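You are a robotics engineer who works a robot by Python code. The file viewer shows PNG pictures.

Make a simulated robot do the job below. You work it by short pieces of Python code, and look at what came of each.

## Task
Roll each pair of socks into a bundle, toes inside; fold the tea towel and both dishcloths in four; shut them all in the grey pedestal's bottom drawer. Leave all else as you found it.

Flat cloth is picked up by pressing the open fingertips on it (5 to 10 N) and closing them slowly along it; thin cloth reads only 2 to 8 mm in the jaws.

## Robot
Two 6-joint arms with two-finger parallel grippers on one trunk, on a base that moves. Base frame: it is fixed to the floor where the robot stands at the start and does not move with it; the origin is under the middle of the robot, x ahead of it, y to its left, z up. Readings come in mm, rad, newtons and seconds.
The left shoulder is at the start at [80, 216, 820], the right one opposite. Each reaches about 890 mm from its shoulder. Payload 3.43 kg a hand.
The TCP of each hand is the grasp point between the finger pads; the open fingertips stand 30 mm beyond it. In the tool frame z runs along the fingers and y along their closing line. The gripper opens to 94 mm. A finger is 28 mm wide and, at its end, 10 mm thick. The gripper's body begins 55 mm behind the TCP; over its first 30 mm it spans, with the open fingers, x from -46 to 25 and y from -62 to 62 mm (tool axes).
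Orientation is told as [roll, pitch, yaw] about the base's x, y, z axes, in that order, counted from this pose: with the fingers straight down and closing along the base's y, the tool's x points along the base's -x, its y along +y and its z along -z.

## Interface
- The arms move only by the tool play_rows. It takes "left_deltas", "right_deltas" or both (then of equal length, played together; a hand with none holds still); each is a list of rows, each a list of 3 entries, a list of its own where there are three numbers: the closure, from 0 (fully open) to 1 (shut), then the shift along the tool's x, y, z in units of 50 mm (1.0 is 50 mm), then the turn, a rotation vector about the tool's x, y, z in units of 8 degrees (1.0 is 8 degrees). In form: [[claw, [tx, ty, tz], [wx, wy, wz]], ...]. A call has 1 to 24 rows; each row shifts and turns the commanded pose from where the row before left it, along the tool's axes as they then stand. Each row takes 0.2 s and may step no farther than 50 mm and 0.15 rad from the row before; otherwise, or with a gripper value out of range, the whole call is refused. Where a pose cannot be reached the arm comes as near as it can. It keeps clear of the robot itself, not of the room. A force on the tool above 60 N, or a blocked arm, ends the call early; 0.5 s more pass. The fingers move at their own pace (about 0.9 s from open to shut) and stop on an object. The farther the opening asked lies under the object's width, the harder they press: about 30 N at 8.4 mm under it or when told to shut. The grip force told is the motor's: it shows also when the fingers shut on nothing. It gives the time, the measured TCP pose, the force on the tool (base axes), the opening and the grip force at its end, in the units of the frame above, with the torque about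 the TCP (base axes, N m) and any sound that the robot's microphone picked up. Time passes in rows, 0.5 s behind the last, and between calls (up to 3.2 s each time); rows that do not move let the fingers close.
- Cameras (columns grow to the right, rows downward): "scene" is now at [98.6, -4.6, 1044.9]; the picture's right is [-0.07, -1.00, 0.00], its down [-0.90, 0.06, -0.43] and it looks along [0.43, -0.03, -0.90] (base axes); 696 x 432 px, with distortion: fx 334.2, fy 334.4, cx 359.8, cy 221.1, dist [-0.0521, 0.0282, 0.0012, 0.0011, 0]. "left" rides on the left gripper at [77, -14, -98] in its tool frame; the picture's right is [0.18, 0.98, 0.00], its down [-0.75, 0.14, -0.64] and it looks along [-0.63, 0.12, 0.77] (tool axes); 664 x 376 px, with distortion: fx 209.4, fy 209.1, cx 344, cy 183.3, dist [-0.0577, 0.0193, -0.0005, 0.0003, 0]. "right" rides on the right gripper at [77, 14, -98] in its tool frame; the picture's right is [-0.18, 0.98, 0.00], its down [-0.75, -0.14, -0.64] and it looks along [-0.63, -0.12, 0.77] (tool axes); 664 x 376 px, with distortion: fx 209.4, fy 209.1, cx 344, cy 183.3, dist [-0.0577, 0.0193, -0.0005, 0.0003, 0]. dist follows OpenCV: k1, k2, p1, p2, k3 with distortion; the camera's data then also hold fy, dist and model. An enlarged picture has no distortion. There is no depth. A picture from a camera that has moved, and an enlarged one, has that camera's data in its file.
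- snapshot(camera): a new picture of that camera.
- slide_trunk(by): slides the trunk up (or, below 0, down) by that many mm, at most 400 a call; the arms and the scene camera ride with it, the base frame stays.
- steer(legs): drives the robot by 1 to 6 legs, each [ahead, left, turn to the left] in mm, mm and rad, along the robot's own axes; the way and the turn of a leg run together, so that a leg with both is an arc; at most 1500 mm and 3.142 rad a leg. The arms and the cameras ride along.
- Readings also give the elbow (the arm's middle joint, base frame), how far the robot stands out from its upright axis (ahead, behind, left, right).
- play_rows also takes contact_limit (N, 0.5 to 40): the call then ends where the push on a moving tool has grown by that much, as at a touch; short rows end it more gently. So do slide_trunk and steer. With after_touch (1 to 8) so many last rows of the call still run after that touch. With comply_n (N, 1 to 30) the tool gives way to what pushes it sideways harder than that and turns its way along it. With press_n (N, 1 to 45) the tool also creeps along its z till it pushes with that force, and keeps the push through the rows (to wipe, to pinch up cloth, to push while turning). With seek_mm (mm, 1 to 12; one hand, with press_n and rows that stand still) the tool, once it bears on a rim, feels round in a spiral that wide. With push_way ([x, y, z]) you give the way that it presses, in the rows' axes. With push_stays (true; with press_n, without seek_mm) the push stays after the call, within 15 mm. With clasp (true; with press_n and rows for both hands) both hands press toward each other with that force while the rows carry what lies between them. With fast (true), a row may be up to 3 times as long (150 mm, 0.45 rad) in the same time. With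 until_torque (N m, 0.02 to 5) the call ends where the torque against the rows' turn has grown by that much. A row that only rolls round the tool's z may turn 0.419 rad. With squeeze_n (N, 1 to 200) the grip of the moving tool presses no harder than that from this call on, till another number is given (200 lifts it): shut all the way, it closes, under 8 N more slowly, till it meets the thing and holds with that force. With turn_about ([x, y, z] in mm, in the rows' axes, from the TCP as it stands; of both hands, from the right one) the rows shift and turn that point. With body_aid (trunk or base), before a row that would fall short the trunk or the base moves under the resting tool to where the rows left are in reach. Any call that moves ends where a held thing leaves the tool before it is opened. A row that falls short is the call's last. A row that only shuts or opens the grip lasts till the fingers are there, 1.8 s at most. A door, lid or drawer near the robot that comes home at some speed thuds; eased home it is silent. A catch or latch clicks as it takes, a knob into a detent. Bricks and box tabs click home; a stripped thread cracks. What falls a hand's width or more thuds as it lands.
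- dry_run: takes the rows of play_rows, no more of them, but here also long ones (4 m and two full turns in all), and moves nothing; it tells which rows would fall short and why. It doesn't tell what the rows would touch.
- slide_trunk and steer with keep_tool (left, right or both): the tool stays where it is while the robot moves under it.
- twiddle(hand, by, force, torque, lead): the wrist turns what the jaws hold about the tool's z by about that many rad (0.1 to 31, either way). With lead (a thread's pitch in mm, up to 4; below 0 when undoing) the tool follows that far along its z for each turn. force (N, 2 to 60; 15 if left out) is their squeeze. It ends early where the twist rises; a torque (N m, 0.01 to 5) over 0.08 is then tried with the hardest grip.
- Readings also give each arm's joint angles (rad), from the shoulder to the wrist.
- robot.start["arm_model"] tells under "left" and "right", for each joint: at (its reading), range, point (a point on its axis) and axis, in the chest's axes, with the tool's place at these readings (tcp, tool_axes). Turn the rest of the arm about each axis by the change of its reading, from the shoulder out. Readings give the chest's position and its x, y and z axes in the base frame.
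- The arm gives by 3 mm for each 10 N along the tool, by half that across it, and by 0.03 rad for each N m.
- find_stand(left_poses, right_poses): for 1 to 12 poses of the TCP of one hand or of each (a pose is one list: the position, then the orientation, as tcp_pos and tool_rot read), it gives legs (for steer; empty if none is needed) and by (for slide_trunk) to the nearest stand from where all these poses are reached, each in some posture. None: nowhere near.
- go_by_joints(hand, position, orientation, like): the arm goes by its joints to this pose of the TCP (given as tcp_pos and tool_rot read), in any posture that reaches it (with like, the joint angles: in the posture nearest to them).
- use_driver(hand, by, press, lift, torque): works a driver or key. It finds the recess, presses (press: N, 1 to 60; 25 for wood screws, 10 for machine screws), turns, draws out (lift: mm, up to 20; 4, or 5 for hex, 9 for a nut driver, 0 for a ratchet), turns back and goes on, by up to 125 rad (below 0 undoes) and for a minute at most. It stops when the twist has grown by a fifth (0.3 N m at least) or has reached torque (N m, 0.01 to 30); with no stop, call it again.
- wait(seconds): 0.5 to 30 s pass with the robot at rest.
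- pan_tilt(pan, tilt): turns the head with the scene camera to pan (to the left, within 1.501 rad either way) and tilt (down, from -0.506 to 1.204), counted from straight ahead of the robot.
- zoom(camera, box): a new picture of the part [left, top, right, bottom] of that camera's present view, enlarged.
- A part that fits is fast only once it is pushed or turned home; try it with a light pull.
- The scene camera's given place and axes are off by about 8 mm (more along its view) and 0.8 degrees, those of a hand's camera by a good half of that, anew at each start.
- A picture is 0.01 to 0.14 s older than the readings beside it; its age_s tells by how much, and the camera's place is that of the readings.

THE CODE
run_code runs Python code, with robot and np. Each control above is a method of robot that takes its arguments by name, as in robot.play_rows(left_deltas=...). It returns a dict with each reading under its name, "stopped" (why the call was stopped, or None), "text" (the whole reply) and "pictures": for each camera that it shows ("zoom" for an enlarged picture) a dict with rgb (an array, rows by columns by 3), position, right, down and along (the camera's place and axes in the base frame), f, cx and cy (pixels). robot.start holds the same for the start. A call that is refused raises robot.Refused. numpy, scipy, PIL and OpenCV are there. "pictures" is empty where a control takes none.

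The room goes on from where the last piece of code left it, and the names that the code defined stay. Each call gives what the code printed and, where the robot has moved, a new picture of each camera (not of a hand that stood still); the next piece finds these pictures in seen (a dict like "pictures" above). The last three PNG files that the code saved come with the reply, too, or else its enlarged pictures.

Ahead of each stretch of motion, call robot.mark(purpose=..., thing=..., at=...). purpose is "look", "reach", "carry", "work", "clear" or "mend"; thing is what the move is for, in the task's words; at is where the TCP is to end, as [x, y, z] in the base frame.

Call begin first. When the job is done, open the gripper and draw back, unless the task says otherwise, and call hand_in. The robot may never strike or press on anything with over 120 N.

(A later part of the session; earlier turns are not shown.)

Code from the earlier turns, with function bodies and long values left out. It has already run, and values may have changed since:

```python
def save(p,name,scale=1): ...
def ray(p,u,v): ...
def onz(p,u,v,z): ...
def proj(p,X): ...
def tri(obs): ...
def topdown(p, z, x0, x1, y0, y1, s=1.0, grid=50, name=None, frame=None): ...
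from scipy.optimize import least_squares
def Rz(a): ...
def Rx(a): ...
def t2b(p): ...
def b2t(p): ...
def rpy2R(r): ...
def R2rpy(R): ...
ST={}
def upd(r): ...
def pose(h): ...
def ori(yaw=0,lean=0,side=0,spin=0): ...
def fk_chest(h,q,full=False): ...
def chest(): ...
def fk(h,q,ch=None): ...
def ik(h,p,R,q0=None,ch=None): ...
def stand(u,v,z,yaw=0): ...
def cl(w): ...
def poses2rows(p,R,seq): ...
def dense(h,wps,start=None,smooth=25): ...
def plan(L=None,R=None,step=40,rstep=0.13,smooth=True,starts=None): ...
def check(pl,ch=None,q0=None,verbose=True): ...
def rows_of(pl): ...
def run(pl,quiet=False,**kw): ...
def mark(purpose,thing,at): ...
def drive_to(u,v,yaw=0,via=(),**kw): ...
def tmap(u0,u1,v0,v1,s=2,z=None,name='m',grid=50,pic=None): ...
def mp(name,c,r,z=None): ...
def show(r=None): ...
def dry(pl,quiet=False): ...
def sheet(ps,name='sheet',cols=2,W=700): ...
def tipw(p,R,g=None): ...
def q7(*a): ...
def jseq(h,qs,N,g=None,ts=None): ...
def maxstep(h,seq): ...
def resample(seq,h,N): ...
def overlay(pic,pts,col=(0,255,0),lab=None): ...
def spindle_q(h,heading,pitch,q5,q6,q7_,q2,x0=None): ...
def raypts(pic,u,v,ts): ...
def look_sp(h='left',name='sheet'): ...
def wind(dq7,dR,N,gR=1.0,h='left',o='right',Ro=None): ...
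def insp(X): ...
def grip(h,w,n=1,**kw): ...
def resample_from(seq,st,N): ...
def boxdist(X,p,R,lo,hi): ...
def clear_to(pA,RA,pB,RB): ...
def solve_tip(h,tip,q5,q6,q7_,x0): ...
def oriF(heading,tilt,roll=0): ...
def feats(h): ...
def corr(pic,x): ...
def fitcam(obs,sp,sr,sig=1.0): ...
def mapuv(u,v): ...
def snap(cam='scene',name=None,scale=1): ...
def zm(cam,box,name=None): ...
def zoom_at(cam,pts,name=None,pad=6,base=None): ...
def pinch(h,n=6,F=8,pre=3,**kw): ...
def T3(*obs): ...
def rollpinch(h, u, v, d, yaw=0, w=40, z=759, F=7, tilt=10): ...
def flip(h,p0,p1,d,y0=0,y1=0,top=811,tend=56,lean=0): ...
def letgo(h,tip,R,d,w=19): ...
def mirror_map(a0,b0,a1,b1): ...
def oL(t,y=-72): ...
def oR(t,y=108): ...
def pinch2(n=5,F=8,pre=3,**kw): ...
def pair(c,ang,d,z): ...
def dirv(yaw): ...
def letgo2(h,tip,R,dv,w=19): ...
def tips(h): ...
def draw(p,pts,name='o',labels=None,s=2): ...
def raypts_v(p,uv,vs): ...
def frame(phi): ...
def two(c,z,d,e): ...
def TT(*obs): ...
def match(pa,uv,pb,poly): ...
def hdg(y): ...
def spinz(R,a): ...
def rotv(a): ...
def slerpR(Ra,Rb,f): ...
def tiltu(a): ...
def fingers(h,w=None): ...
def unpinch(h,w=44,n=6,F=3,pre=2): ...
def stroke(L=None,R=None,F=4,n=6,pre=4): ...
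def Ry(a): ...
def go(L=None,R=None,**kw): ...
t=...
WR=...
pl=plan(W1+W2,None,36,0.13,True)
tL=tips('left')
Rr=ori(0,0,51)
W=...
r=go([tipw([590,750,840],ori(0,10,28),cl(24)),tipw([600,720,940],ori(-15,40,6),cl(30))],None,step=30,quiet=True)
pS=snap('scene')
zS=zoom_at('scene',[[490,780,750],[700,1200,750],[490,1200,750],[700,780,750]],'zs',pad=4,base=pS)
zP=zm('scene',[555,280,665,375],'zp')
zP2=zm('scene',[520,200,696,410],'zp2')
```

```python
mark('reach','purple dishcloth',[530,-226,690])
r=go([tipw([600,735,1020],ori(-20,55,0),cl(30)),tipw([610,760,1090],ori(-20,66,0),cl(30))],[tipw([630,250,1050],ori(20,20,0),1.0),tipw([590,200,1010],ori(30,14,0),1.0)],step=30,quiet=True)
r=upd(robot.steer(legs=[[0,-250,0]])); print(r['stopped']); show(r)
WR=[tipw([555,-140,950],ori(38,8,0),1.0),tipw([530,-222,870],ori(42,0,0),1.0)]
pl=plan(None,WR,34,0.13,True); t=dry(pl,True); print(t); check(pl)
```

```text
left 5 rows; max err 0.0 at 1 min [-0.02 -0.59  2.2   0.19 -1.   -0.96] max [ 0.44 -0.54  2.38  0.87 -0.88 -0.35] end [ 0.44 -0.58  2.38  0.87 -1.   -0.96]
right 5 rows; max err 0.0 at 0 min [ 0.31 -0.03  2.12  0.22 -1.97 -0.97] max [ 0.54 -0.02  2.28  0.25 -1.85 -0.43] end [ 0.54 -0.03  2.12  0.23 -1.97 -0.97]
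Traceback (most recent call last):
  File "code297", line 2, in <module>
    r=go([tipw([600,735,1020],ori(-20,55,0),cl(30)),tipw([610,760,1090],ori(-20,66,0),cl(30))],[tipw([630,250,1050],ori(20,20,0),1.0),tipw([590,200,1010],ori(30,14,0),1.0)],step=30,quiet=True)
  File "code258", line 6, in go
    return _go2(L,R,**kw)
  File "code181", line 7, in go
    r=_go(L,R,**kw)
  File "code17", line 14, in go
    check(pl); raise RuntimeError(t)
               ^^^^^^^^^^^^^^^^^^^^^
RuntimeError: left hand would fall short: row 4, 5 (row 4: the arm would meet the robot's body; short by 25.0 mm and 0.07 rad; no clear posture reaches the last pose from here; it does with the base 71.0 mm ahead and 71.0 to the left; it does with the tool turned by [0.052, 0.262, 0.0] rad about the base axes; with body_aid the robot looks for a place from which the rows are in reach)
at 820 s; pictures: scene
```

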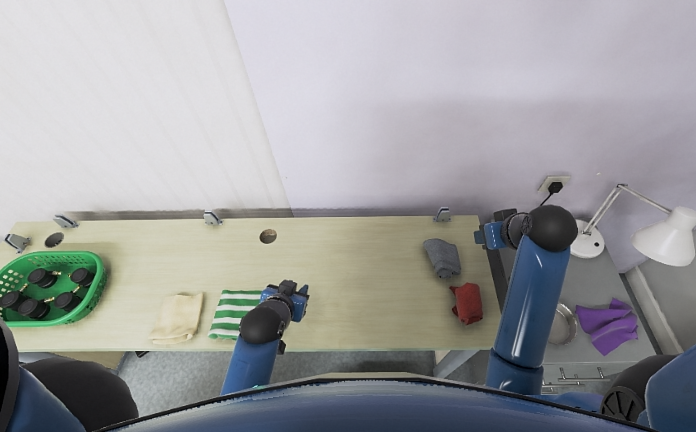

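```python
r=go([tipw([650,730,1020],ori(-20,52,0),cl(30)),tipw([700,745,1090],ori(-20,60,0),cl(30))],[tipw([630,250,1050],ori(20,22,0),1.0),tipw([595,200,1010],ori(30,17,0),1.0)],step=30,quiet=True)
r=upd(robot.steer(legs=[[0,-250,0]])); print(r['stopped']); show(r)
WR=[tipw([555,-140,950],ori(38,9,0),1.0),tipw([530,-222,870],ori(42,0,0),1.0)]
pl=plan(None,WR,34,0.13,True); t=dry(pl,True); print(t); check(pl)
```

```text
None
left p [ 673.3  498.4 1104.2] z [ 0.81 -0.3  -0.5 ] y [0.35 0.94 0.  ] F [-1.5  1.4  0.6] w 30.1 g 0.1 q [ 0.19 -0.29  2.26  0.53 -1.06 -0.57]
right p [ 585.8  -58.5 1038.2] z [ 0.25  0.15 -0.96] y [-0.5   0.87  0.  ] F [-1.2  0.7 -2.4] w 0.0 g 23.4 q [ 0.57 -0.04  2.12  0.28 -1.94 -0.97]
t 825.3 chest [ 189.  301. 1474.] hd -0.007
every row is in reach
right 7 rows; max err 0.0 at 6 min [ 0.63 -0.02  1.51 -0.   -1.93 -1.6 ] max [ 0.85  0.13  2.06  0.25 -1.64 -1.1 ] end [ 0.85  0.13  1.51 -0.   -1.64 -1.6 ]
at 825 s; pictures: scene, right, left
```

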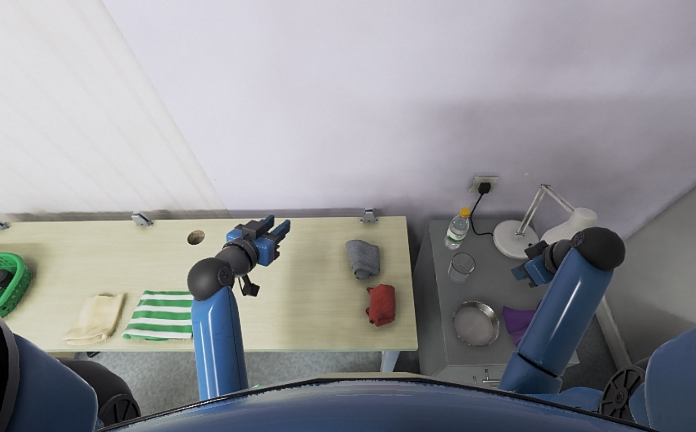

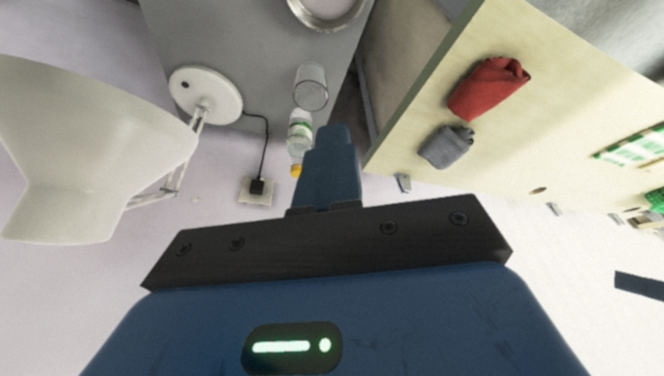

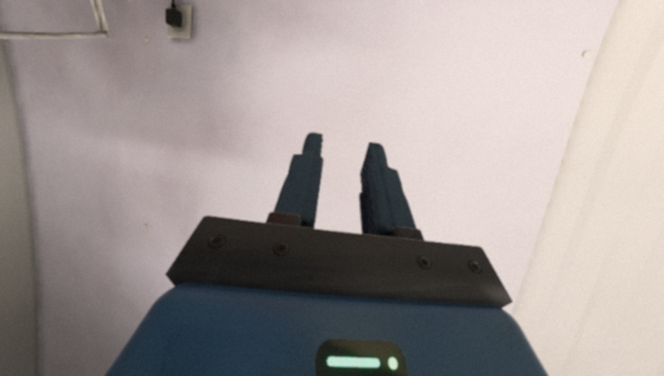

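```python
pR=snap('right'); pS=snap('scene'); zS=zm('scene',[500,170,640,290],'zs')
print('cap',TT((zP2,626,45),(pR,62,212)))
print('cap top',TT((zP2,626,24),(pR,57,236)))
# fit a cone rim: silhouette points of the rim in two pictures
rimA=[(506,82),(520,102),(550,122),(590,135),(620,135),(639,122)]
rimB=[(0,56),(50,60),(100,72),(150,95),(185,122),(197,140)]
def rimres(x):
    c=x[:3]; rad=x[3]; n=np.array([x[4],x[5],1.]); n/=np.linalg.norm(n); a=np.cross(n,[1,0,0]); a/=np.linalg.norm(a); b=np.cross(n,a)
    th=np.linspace(0,2*np.pi,360); P=t2b(c+rad*(np.cos(th)[:,None]*a+np.sin(th)[:,None]*b)); res=[]
    for pic,pts,w in ((zP2,rimA,1),(pR,rimB,1)):
        uv=proj(pic,P)
        for q in pts: res.append(w*np.min(np.linalg.norm(uv-q,axis=1)))
    return np.array(res+[5*x[4],5*x[5]])
s=least_squares(rimres,[690,-250,950,75,0,0],diff_step=1e-3,x_scale=[10,10,10,5,.1,.1]); print(s.x.round(1),s.fun.round(1))
```

```text
cap (array([ 718.314, -255.276, 1023.817]), 0.6)
cap top (array([ 741.133, -261.754, 1035.611]), 1.7)
[ 705.9 -254.5  928.5   70.6    0.2    0.1] [1.1 0.7 1.8 1.4 0.2 1.4 2.  1.2 2.7 0.9 1.6 0.3 0.9 0.4]
at 825 s; pictures: zs.png
```

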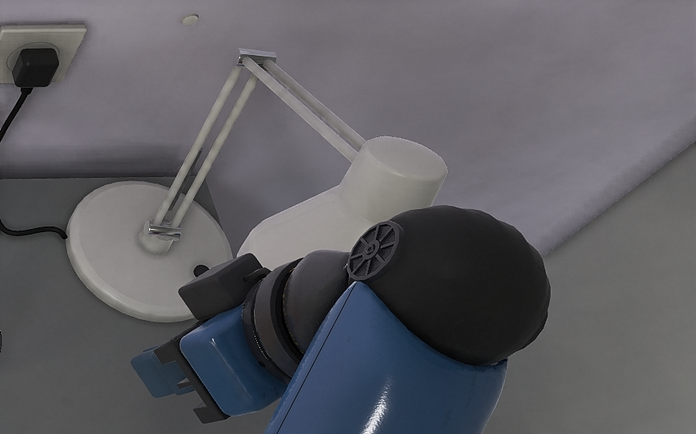

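```python
WR=[tipw([535,-120,950],ori(36,9,0),1.0),tipw([502,-205,870],ori(40,0,0),1.0)]
r=go(None,WR,step=34,rstep=0.13,quiet=True)
r=upd(robot.slide_trunk(by=-195)); show(r); print(tips('left'),tips('right'))
pR=snap('right'); zR=zm('right',[200,0,480,200],'zr'); pS=snap('scene')
```

```text
left p [673.2 499.9 910.2] z [ 0.81 -0.3  -0.5 ] y [0.35 0.94 0.  ] F [-3.1  1.7 -0.3] w 30.1 g 0.1 q [ 0.19 -0.28  2.26  0.53 -1.06 -0.56]
right p [ 502.1 -203.8  706.3] z [-0.  0. -1.] y [-0.64  0.77  0.  ] F [-0.7  1.  -0.2] w 0.0 g 23.0 q [ 0.88  0.05  1.62 -0.   -1.66 -1.59]
t 830.1 chest [ 189.  303. 1279.] hd -0.007
[697.546 490.89  895.195] [ 502.044 -203.781  676.3  ]
at 830 s; pictures: scene, right, left, zr.png
```

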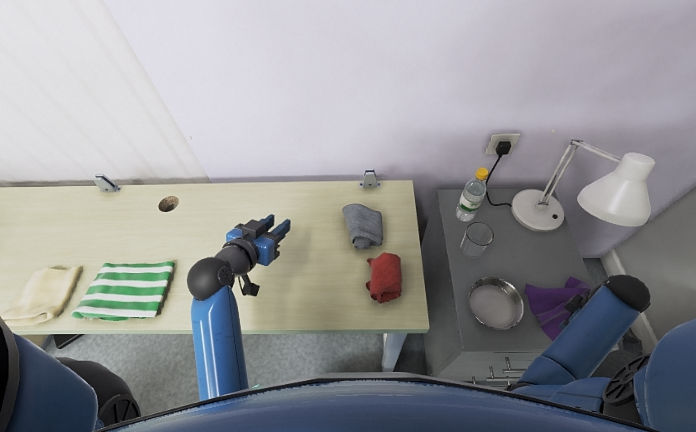

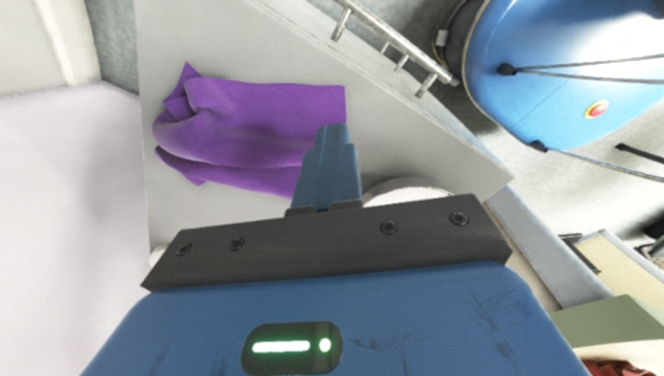

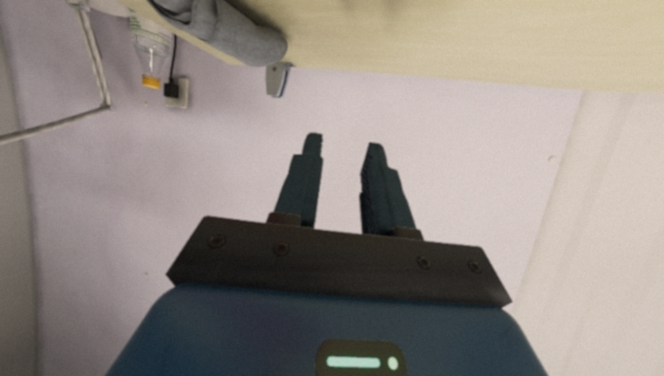

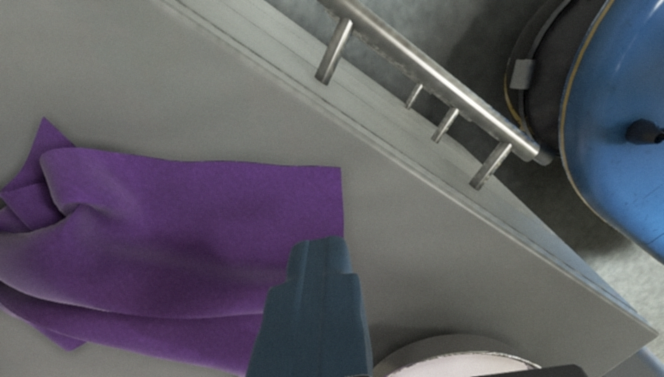

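```python
X=TT((zP,323,348),(zR,341,167)); print('corner',X)
X2=TT((zP,478,273),(zR,44,116)); print(X2)
zt=X[0][2]-1.5
print('edge',[b2t(onz(zR,*q,zt)).round(1) for q in [(175,0),(330,108),(480,212),(655,333)]])
print('posts',TT((zP,124,400),(zR,476,186)),TT((zP,298,399),(zR,322,81)))
tmap(400,640,-330,-100,3.5,z=zt,pic=zR,name='m')
```

```text
corner (array([ 486.335, -205.249,  597.264]), 0.7)
(array([ 536.558, -340.991,  591.009]), 0.2)
edge [array([ 463.5, -294.4,  595.8]), array([ 466. , -222.1,  595.8]), array([ 469.1, -126.4,  595.8]), array([474.3,  41. , 595.8])]
posts (array([ 467.965, -100.621,  515.255]), 0.6) (array([ 466.666, -228.814,  513.915]), 0.6)
at 830 s; pictures: m.png
```

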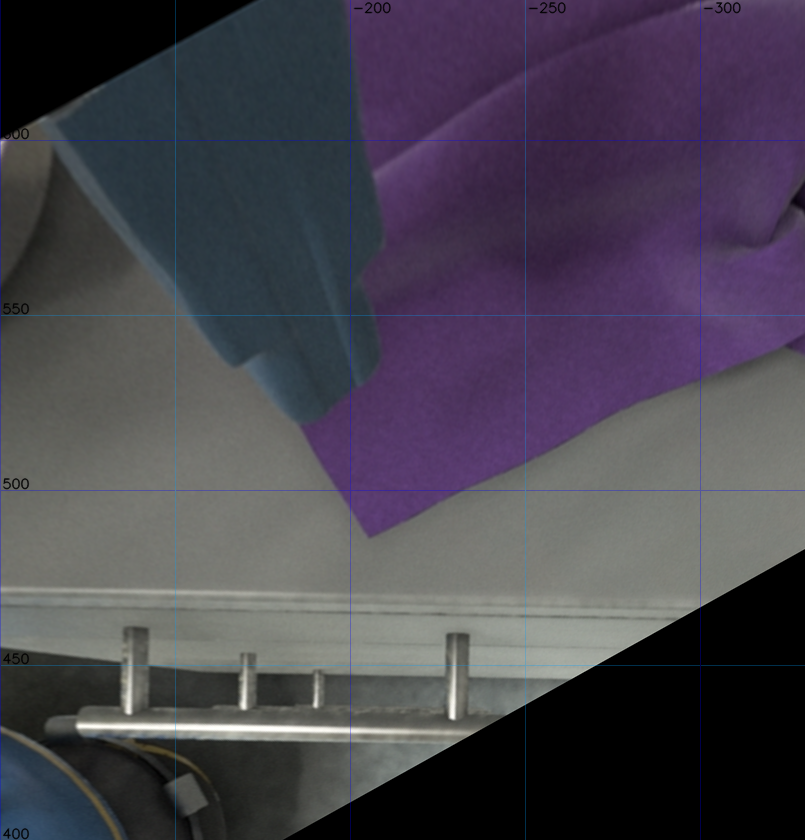

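```python
Rp=ori(36,0,0)
r=go(None,[tipw([520,-214,635],Rp,1.0),tipw([528,-218,604],Rp,1.0)],step=22,quiet=True)
mark('work','purple dishcloth, slide corner over the edge',[475,-218,623])
stroke(None,[-53,0,0],F=4,n=7,pre=6)
zR=zm('right',[200,0,480,200],'zr')
```

```text
stroke right [ 476.4 -218.1  601.3] F [3.4 2.1 5.9]
at 834 s; pictures: scene, right, zr.png
```

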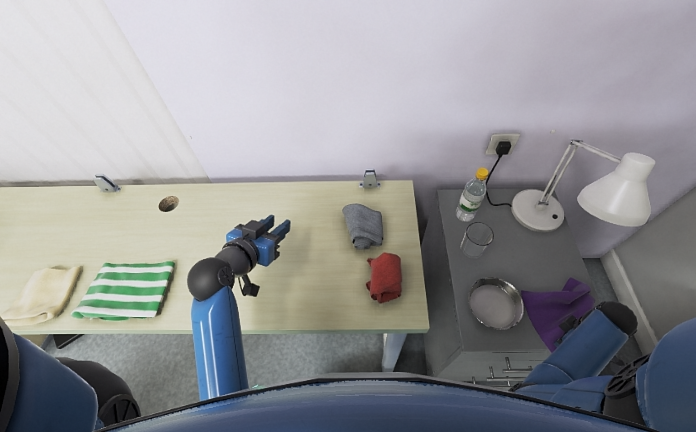

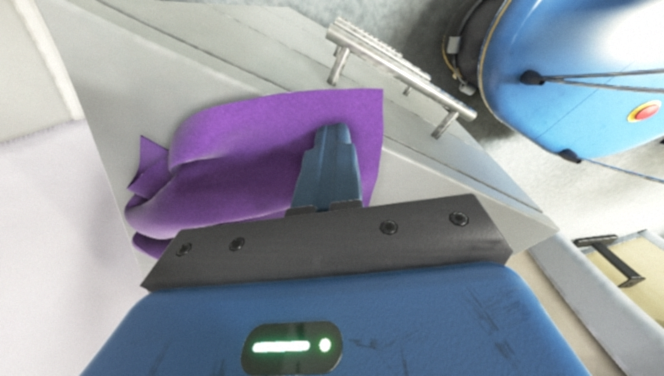

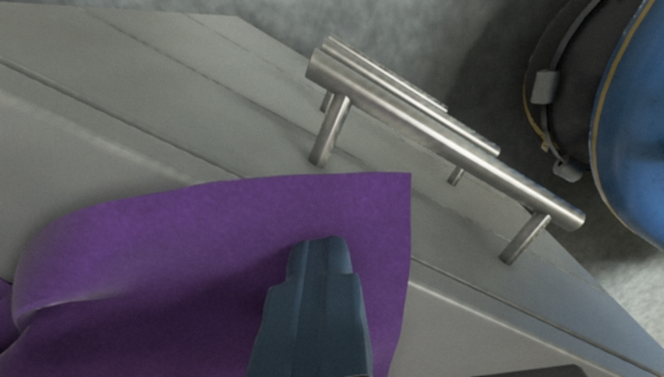

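```python
zR0=zR
c=b2t(onz(zR,411,173,598)); e1=b2t(onz(zR,410,255,601)); e2=b2t(onz(zR,250,178,601)); print(c,e1,e2,'edge',b2t(onz(zR,412,258,600)),b2t(onz(zR,600,355,600)))
y1=np.degrees(np.arctan2(*(e1-c)[1::-1])); y2=np.degrees(np.arctan2(*(e2-c)[1::-1])); print(y1,y2)
yaw=y1; Rs=ori(yaw,0,-45); hz=hdg(yaw-90)
pre=c+12*hdg(yaw)-22*hz; pre[2]=603; print(pre)
WR=[tipw([474,-216,622],ori(34,0,-6),1.0),tipw([450,-195,632],ori(31,0,-26),cl(22)),tipw(pre+[0,0,10],Rs,cl(30))]
pl=plan(None,WR,18,0.12,True); t=dry(pl,True); print(t); check(pl)
if 'short' not in t:
    mark('reach','purple dishcloth, corner',list(pre))
    r=go(None,WR,step=18,rstep=0.12)
    zR=zm('right',[220,50,420,200],'zr')
```

```text
[ 434.423 -206.425  598.   ] [ 458.17  -192.483  601.   ] [ 456.837 -252.882  601.   ] edge [ 459.266 -190.762  600.   ] [464.425 -87.475 600.   ]
30.417885550030945 -64.24378221201648
[ 433.633 -181.378  603.   ]
right hand would fall short: row 4, 5, 6, 7 (row 4: the arm would meet the robot's body; short by 11.0 mm and 0.105 rad; the last pose is in reach with the trunk moved by 150.0 mm; with body_aid the robot looks for a place from which the rows are in reach)
right 7 rows; max err 0.0 at 6 min [ 0.96 -0.46  1.49 -0.1  -1.39 -1.57] max [ 0.98 -0.01  1.73  0.   -0.38 -1.44] end [ 0.98 -0.46  1.63 -0.1  -0.38 -1.44]
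at 834 s; pictures: scene
```

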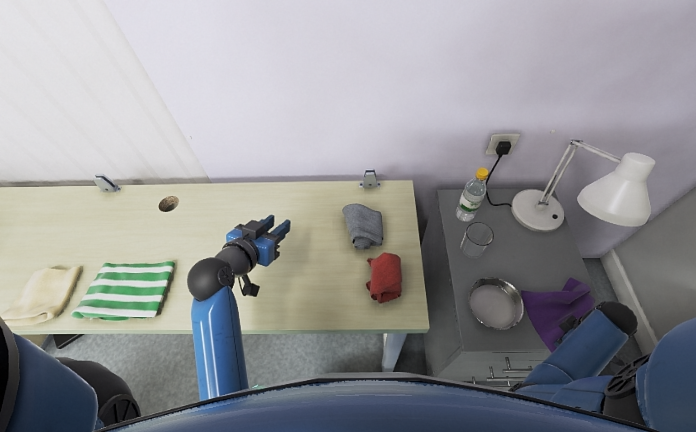

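```python
yaw=-62; Rs=ori(yaw,0,45); hz=hdg(yaw+90)
pre=c+12*hdg(yaw)-22*hz; pre[2]=610; print(pre)
WR=[tipw([472,-218,624],ori(25,0,3),1.0),tipw([445,-222,640],ori(-20,0,20),cl(22)),tipw(pre,Rs,cl(30))]
pl=plan(None,WR,18,0.13,True); t=dry(pl,True); print(t); check(pl)
if 'short' not in t:
    mark('reach','purple dishcloth, corner',list(pre))
    r=go(None,WR,step=18,rstep=0.13)
    zR=zm('right',[250,40,450,200],'zr')
```

```text
[ 420.632 -227.349  610.   ]
every row is in reach
right 15 rows; max err 0.0 at 0 min [ 0.97  0.08  0.96  0.01 -1.73 -1.49] max [ 1.54  0.22  1.4   0.68 -1.5  -0.61] end [ 1.54  0.22  0.96  0.68 -1.59 -0.61]
left p [673.1 500.3 908.9] z [ 0.81 -0.3  -0.5 ] y [0.35 0.94 0.  ] F [-3.5  2.  -0.4] w 30.1 g 0.0 q [ 0.19 -0.29  2.26  0.53 -1.06 -0.57]
right p [ 400.3 -237.7  630. ] z [ 0.62  0.33 -0.71] y [0.63 0.34 0.7 ] F [ 0.9 -2.4 -0.3] w 30.0 g 0.0 q [ 1.55  0.21  0.96  0.68 -1.59 -0.61]
t 837.9 chest [ 189.  303. 1279.] hd -0.007
at 838 s; pictures: scene, right, zr.png
```

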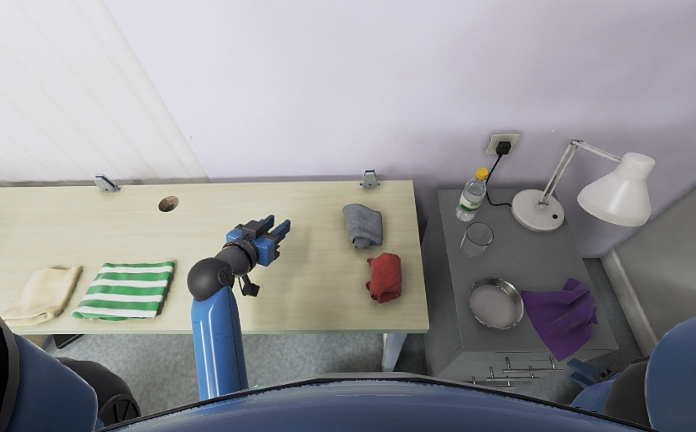

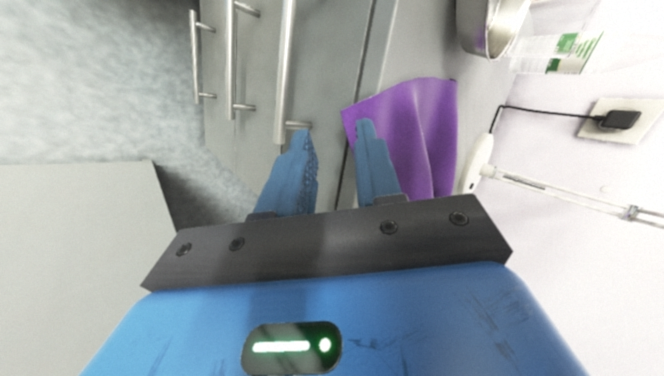

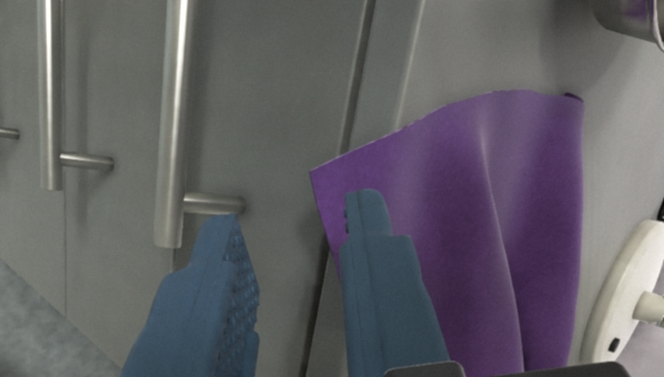

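```python
pS=snap('scene'); zS=zm('scene',[535,325,595,375],'zs')
print(TT((zR0,411,173),(zR,309,172)))
print('edge',[b2t(onz(zR,*q,600)).round(1) for q in [(421,0),(399,120)]])
```

```text
(array([ 434.486, -206.774,  594.086]), 1.5)
edge [array([ 465.8, -151.7,  600. ]), array([ 467. , -186.9,  600. ])]
at 838 s; pictures: zs.png
```

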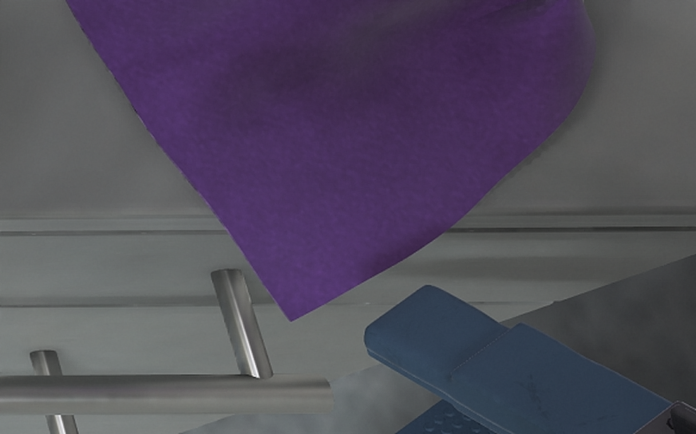

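```python
cc=np.array([434.5,-206.8,0])+12*hdg(yaw)
def at(a,z): return cc+a*hz+[0,0,z]
WR=[tipw(at(-8,598),Rs,cl(30)),tipw(at(8,596),Rs,cl(30)),tipw(at(22,596.5),Rs,cl(30)),tipw(at(22,600),Rs,cl(24)),tipw(at(19,604),Rs,cl(14)),tipw(at(16,606),Rs,cl(14))]
r=go(None,WR,step=12,rstep=0.11,smooth=False)
zR=zm('right',[280,80,400,190],'zr')
grip('right',0)
zR2=zm('right',[280,80,400,190],'zr2')
```

```text
left p [673.2 500.1 908.9] z [ 0.81 -0.3  -0.5 ] y [0.35 0.94 0.  ] F [-3.6  2.  -0.3] w 30.1 g 0.0 q [ 0.19 -0.29  2.26  0.53 -1.06 -0.57]
right p [ 436.  -219.5  627. ] z [ 0.62  0.34 -0.71] y [0.63 0.33 0.71] F [ 1.1 -1.2 -0.6] w 13.9 g 0.1 q [ 1.45  0.17  1.01  0.71 -1.55 -0.54]
t 839.6 chest [ 189.  303. 1279.] hd -0.007
right w 1.8 g 29.9
at 840 s; pictures: scene, right, zr.png, zr2.png
```

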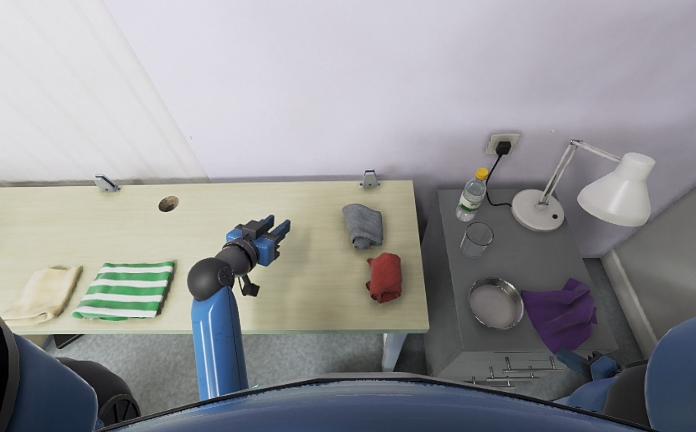

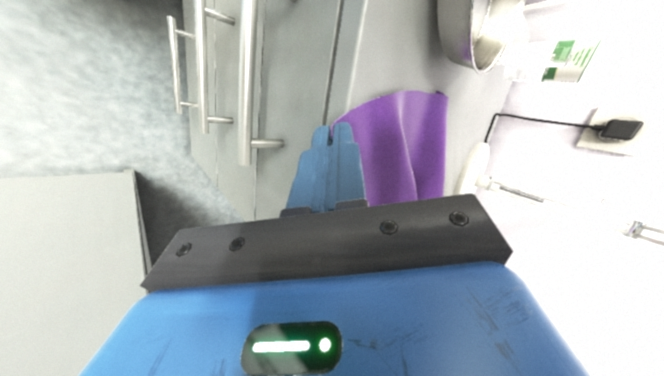

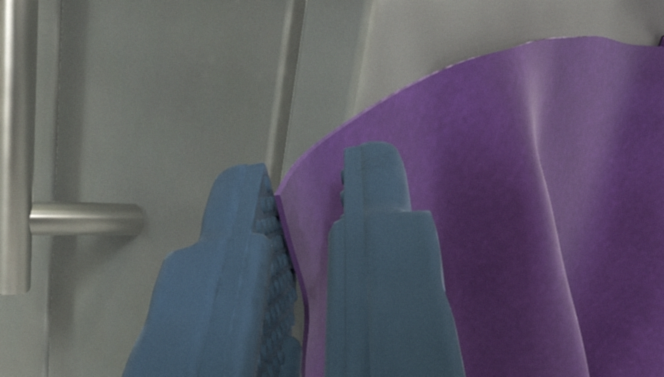

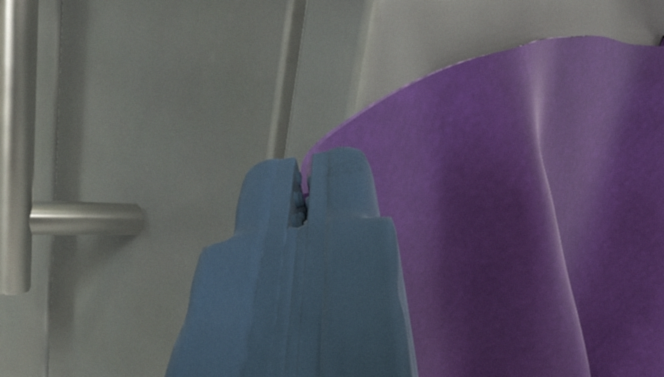

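```python
mark('carry','purple dishcloth',[780,530,1200])
r=go(None,[tipw([462,-215,650],ori(-58,3,38),1.0),tipw([480,-228,730],ori(-40,10,22),1.0),tipw([490,-228,800],ori(-15,18,4),1.0)],step=26,quiet=True)
r=upd(robot.slide_trunk(by=195)); print(tips('right'),ST['right_grip_width'])
WR=[tipw([510,-190,1085],ori(15,28,-20),1.0),tipw([570,-70,1170],ori(48,24,-42),1.0),tipw([680,100,1205],ori(76,10,-55),1.0),tipw([780,275,1200],ori(90,0,-60),1.0)]
pl=plan(None,WR,34,0.12,True); t=dry(pl,True); print(t); check(pl)
```

```text
[ 489.233 -228.023  994.789] 1.8
right hand would fall short: row 10, 11, 12, 13, 14 (row 10: joint 3 at its end (1 is at the shoulder); short by 15.0 mm and 0.07 rad; another posture of the arm reaches the last pose; with body_aid the robot looks for a place from which the rows are in reach)
right 24 rows; max err 37.4 at 13 min [-0.56 -0.21  2.08 -0.48 -1.84 -1.6 ] max [ 1.11  0.2   2.57  0.54 -1.38 -0.82] end [-0.56  0.2   2.14 -0.48 -1.38 -1.18]
at 846 s; pictures: scene, right, left
```

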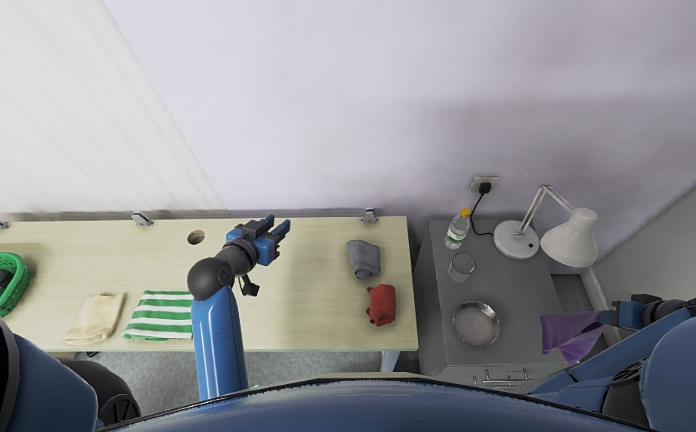

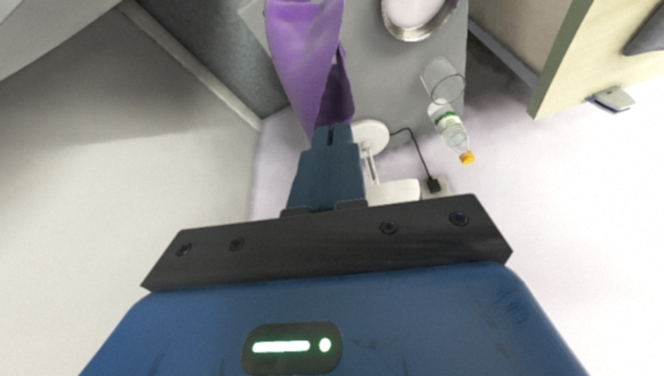

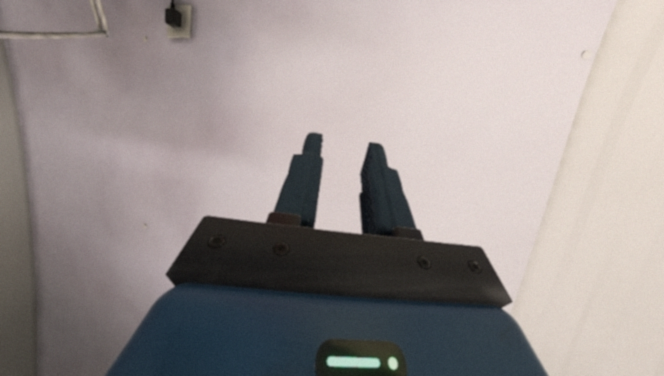

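```python
r=go(None,[tipw([505,-222,1050],ori(0,24,-10),1.0),tipw([520,-205,1100],ori(15,28,-20),1.0)],step=30,rstep=0.12,quiet=True)
r=upd(robot.steer(legs=[[0,252,0]])); print(r['stopped'],chest()[0],tips('right'))
WR=[tipw([640,130,1170],ori(45,24,-40),1.0),tipw([730,320,1205],ori(74,10,-54),1.0),tipw([780,530,1200],ori(90,0,-58),1.0)]
WL=[tipw([695,745,1050],ori(-28,62,0),cl(30)),tipw([688,735,1010],ori(-38,64,0),cl(30)),tipw([680,720,975],ori(-48,66,0),cl(30))]
pl=plan(WL,WR,32,0.12,True); t=dry(pl,True); print(t); check(pl)
if 'short' not in t: r=go(WL,WR,step=32,rstep=0.12)
```

```text
None [ 190.916  552.039 1473.8  ] [ 522.679   44.437 1101.394]
every row is in reach
left 19 rows; max err 0.0 at 0 min [ 0.22 -0.29  1.75  0.59 -1.27 -1.44] max [ 0.41 -0.18  2.23  1.13 -1.06 -0.64] end [ 0.41 -0.18  1.75  1.13 -1.27 -1.44]
right 19 rows; max err 0.0 at 12 min [-0.56 -0.05  2.13 -0.47 -1.81 -1.44] max [ 1.02  0.22  2.5   0.42 -1.43 -1.18] end [-0.56  0.22  2.13 -0.47 -1.43 -1.18]
left p [662.1 738.9 988.2] z [ 0.61 -0.68 -0.41] y [0.74 0.67 0.  ] F [-2.6  0.6  0.7] w 30.1 g 0.0 q [ 0.41 -0.18  1.75  1.13 -1.27 -1.44]
right p [ 754.4  528.1 1216.3] z [ 0.85  0.   -0.53] y [-0.53  0.   -0.85] F [ 0.5 -2.1 -0.4] w 1.8 g 30.1 q [-0.56  0.22  2.13 -0.47 -1.43 -1.18]
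t 858.7 chest [ 191.  550. 1474.] hd -0.005
at 859 s; pictures: scene, right, left
```

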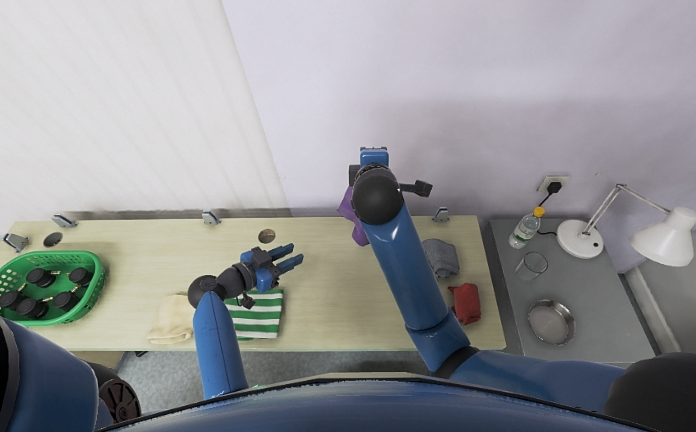

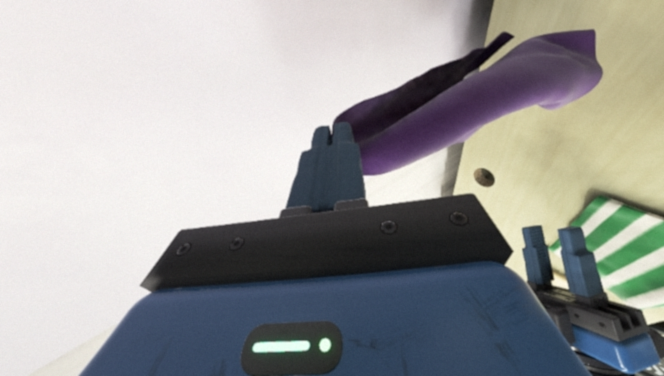

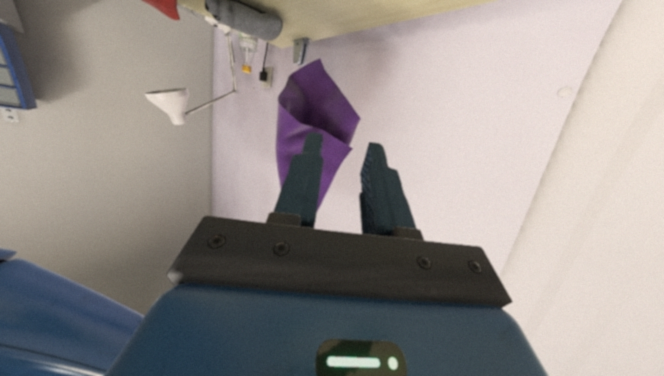

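```python
pS=snap('scene'); pL=snap('left','l',2); pR=snap('right','r',1); zS=zm('scene',[315,130,435,270],'zs')
```

```text
at 862 s; pictures: l.png, r.png, zs.png
```

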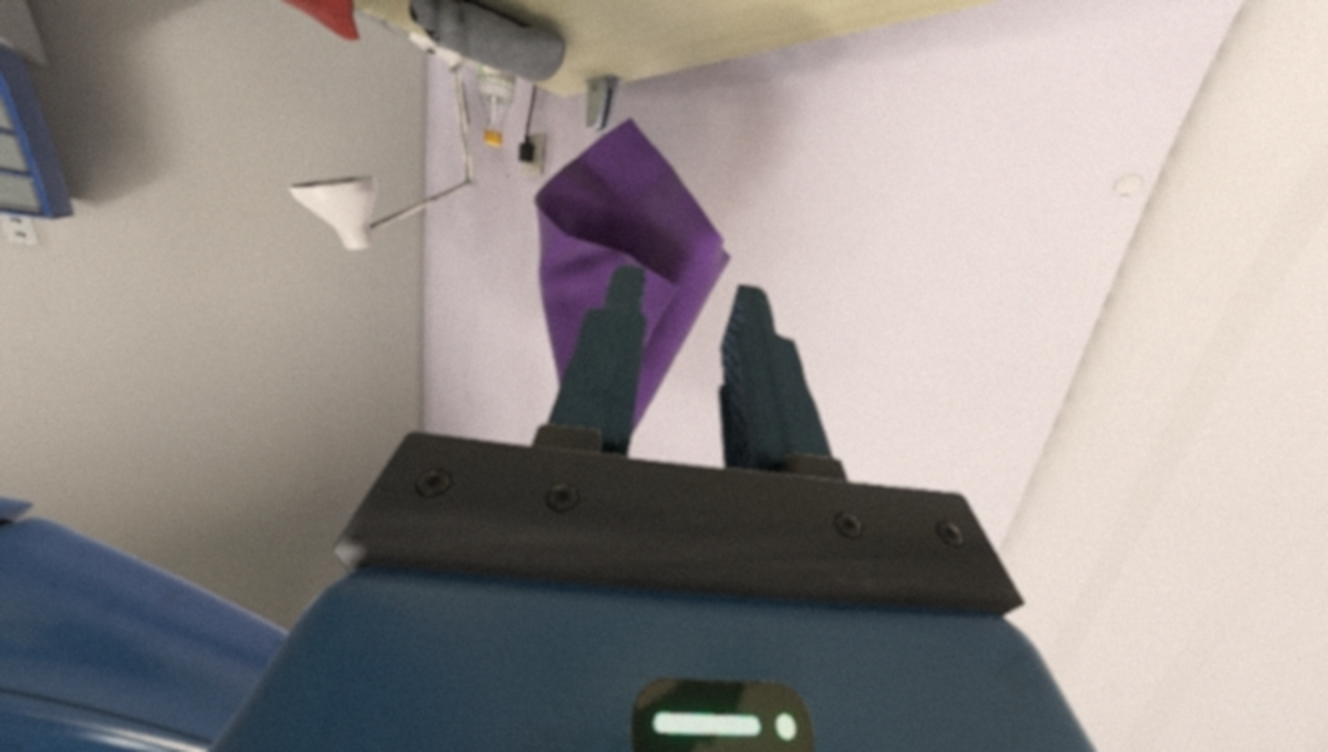

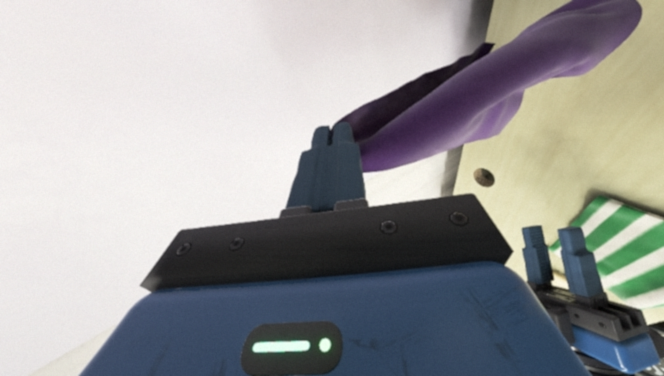

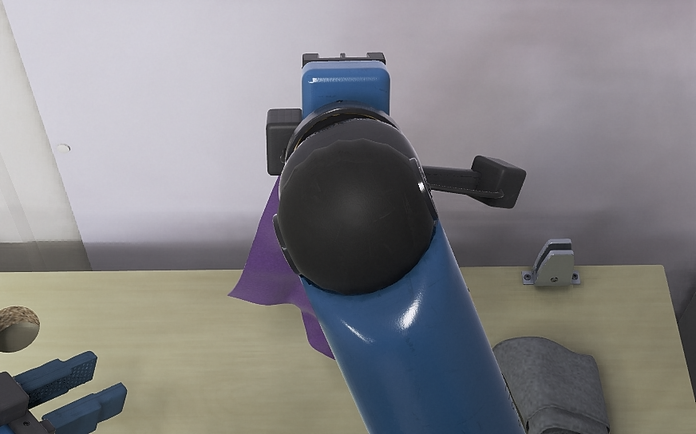

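```python
zL=zm('left',[255,50,385,200],'zl'); zS=zm('scene',[340,200,390,255],'zs'); zR=zm('right',[430,10,600,160],'zr')
```

```text
at 866 s; pictures: zl.png, zs.png, zr.png
```

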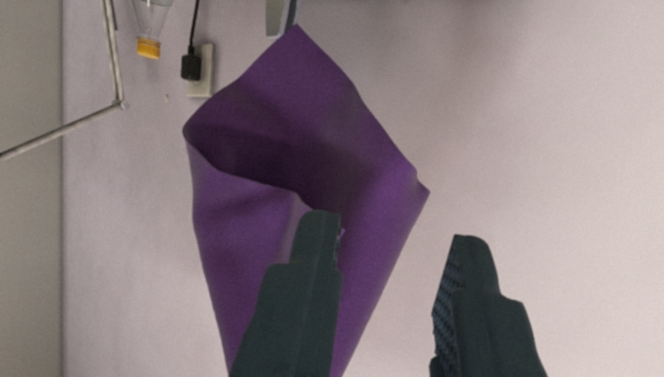

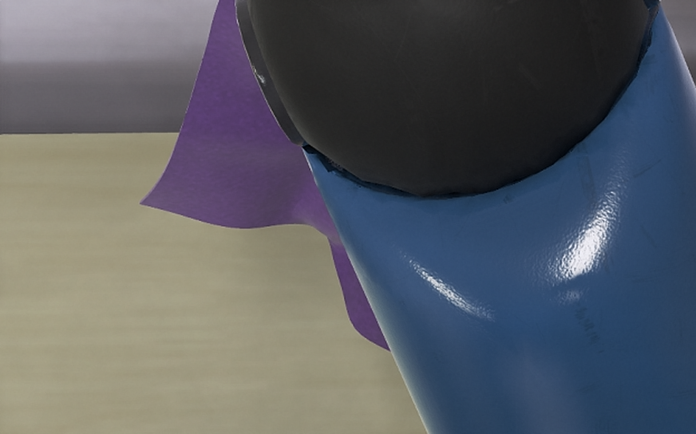

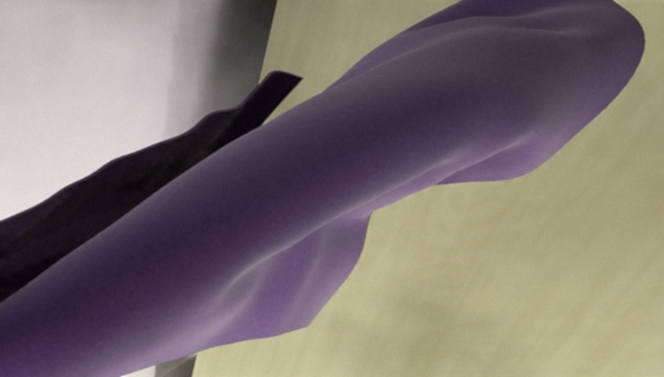

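```python
print(TT((zS,140,204),(zR,308,326)))
zL=zm('left',[255,50,385,200],'zl'); zS=zm('scene',[340,200,390,255],'zs'); zR=zm('right',[430,10,600,160],'zr')
```

```text
(array([758.044, 615.088, 984.704]), 4.9)
at 866 s; pictures: zl.png, zs.png, zr.png
```

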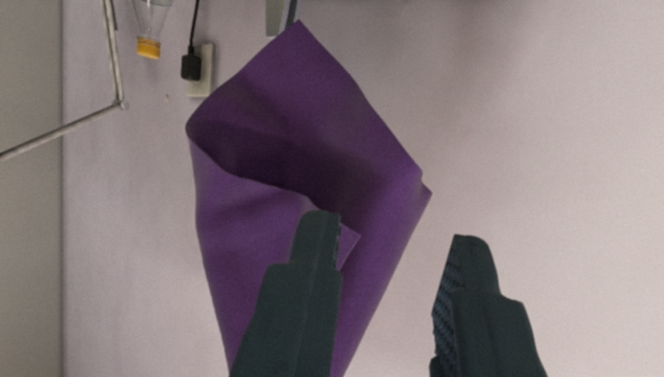

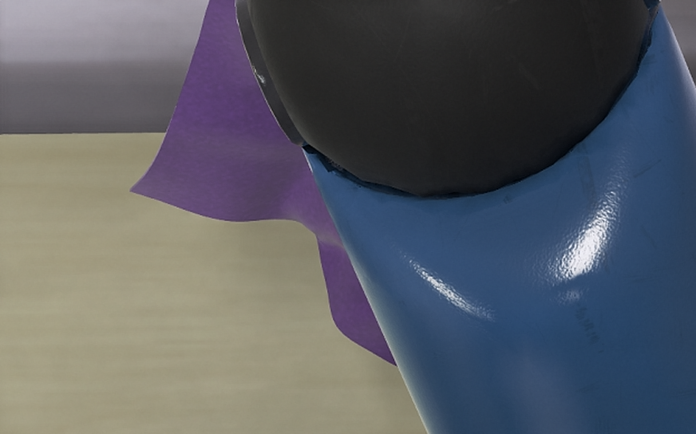

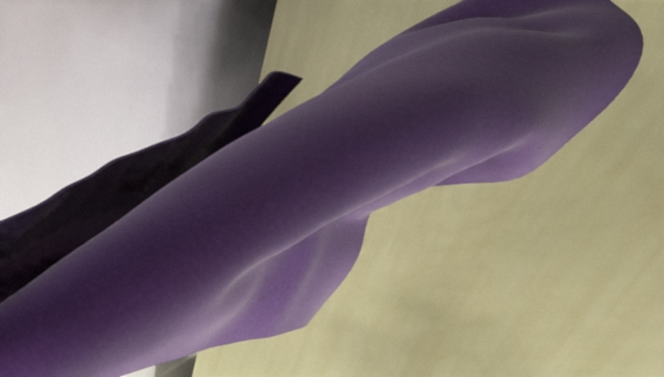

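```python
print(TT((zS,130,190),(zL,360,236)),TT((zS,130,190),(zR,304,326)),TT((zL,360,236),(zR,304,326)))
pe=[(304,326),(330,295),(355,265),(366,235),(370,215)]
for q in [(165,203),(200,215),(235,221),(280,220)]:
    m=match(zS,q,zR,pe); print(q,m[0].round(0),round(m[1],1))
pe=[(360,236),(335,218),(310,200),(290,190),(250,180),(215,165),(188,135)]
for q in [(165,203),(200,215),(235,221),(280,220)]:
    m=match(zS,q,zL,pe); print('L',q,m[0].round(0),round(m[1],1))
pe=[(304,326),(260,335),(220,343),(170,360),(120,377)]
for q in [(150,165),(168,130),(185,70)]:
    m=match(zS,q,zR,pe); print('side',q,m[0].round(0),round(m[1],1))
```

```text
(array([762.081, 617.376, 980.313]), 1.0) (array([762.01 , 617.696, 983.773]), 2.8) (array([763.864, 619.037, 981.855]), 1.9)
(165, 203) [763. 606. 969.] 0.1
(200, 215) [760. 594. 967.] 0.1
(235, 221) [763. 583. 957.] 0.0
(280, 220) [759. 568. 967.] 2.2
L (165, 203) [759. 605. 976.] 0.0
L (200, 215) [756. 594. 971.] 0.1
L (235, 221) [756. 582. 968.] 0.1
L (280, 220) [757. 567. 966.] 0.1
side (150, 165) [ 758.  609. 1002.] 0.5
side (168, 130) [ 757.  601. 1022.] 0.0
side (185, 70) [ 761.  594. 1049.] 0.1
at 866 s; pictures: none, as the robot has not moved
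```

```python
Rg=ori(-88,70,0); zg=Rg[:,2]; g=np.array([759,617,981.]); tg=g+20*zg-12*Rg[:,0]+[-1,0,0]; print(tg)
WL=[tipw([725,700,1000],ori(-70,68,0),cl(36)),tipw(tg-55*zg,Rg,cl(36)),tipw(tg-25*zg,Rg,cl(36)),tipw(tg,Rg,cl(36))]
mark('reach','purple dishcloth, second corner',list(tg))
r=go(WL,None,step=18,rstep=0.12)
zL=zm('left',[280,80,420,200],'zl'); zS=zoom_at('scene',[tg+[-40,-40,-20],tg+[40,70,40]],'zs',pad=6)
```

```text
[758.799 594.116 985.436]
left p [758.2 622.4 996.5] z [ 0.03 -0.94 -0.34] y [1.   0.03 0.  ] F [-2.7  2.1  1.1] w 36.1 g 0.0 q [ 0.11  0.39  1.02  1.22 -1.58 -1.75]
right p [ 754.5  528.3 1216.4] z [ 0.85  0.   -0.53] y [-0.53  0.   -0.85] F [-0.1 -0.5 -1.4] w 1.8 g 29.8 q [-0.56  0.22  2.13 -0.47 -1.43 -1.18]
t 869.0 chest [ 191.  550. 1474.] hd -0.005
at 870 s; pictures: scene, left, zl.png, zs.png
```

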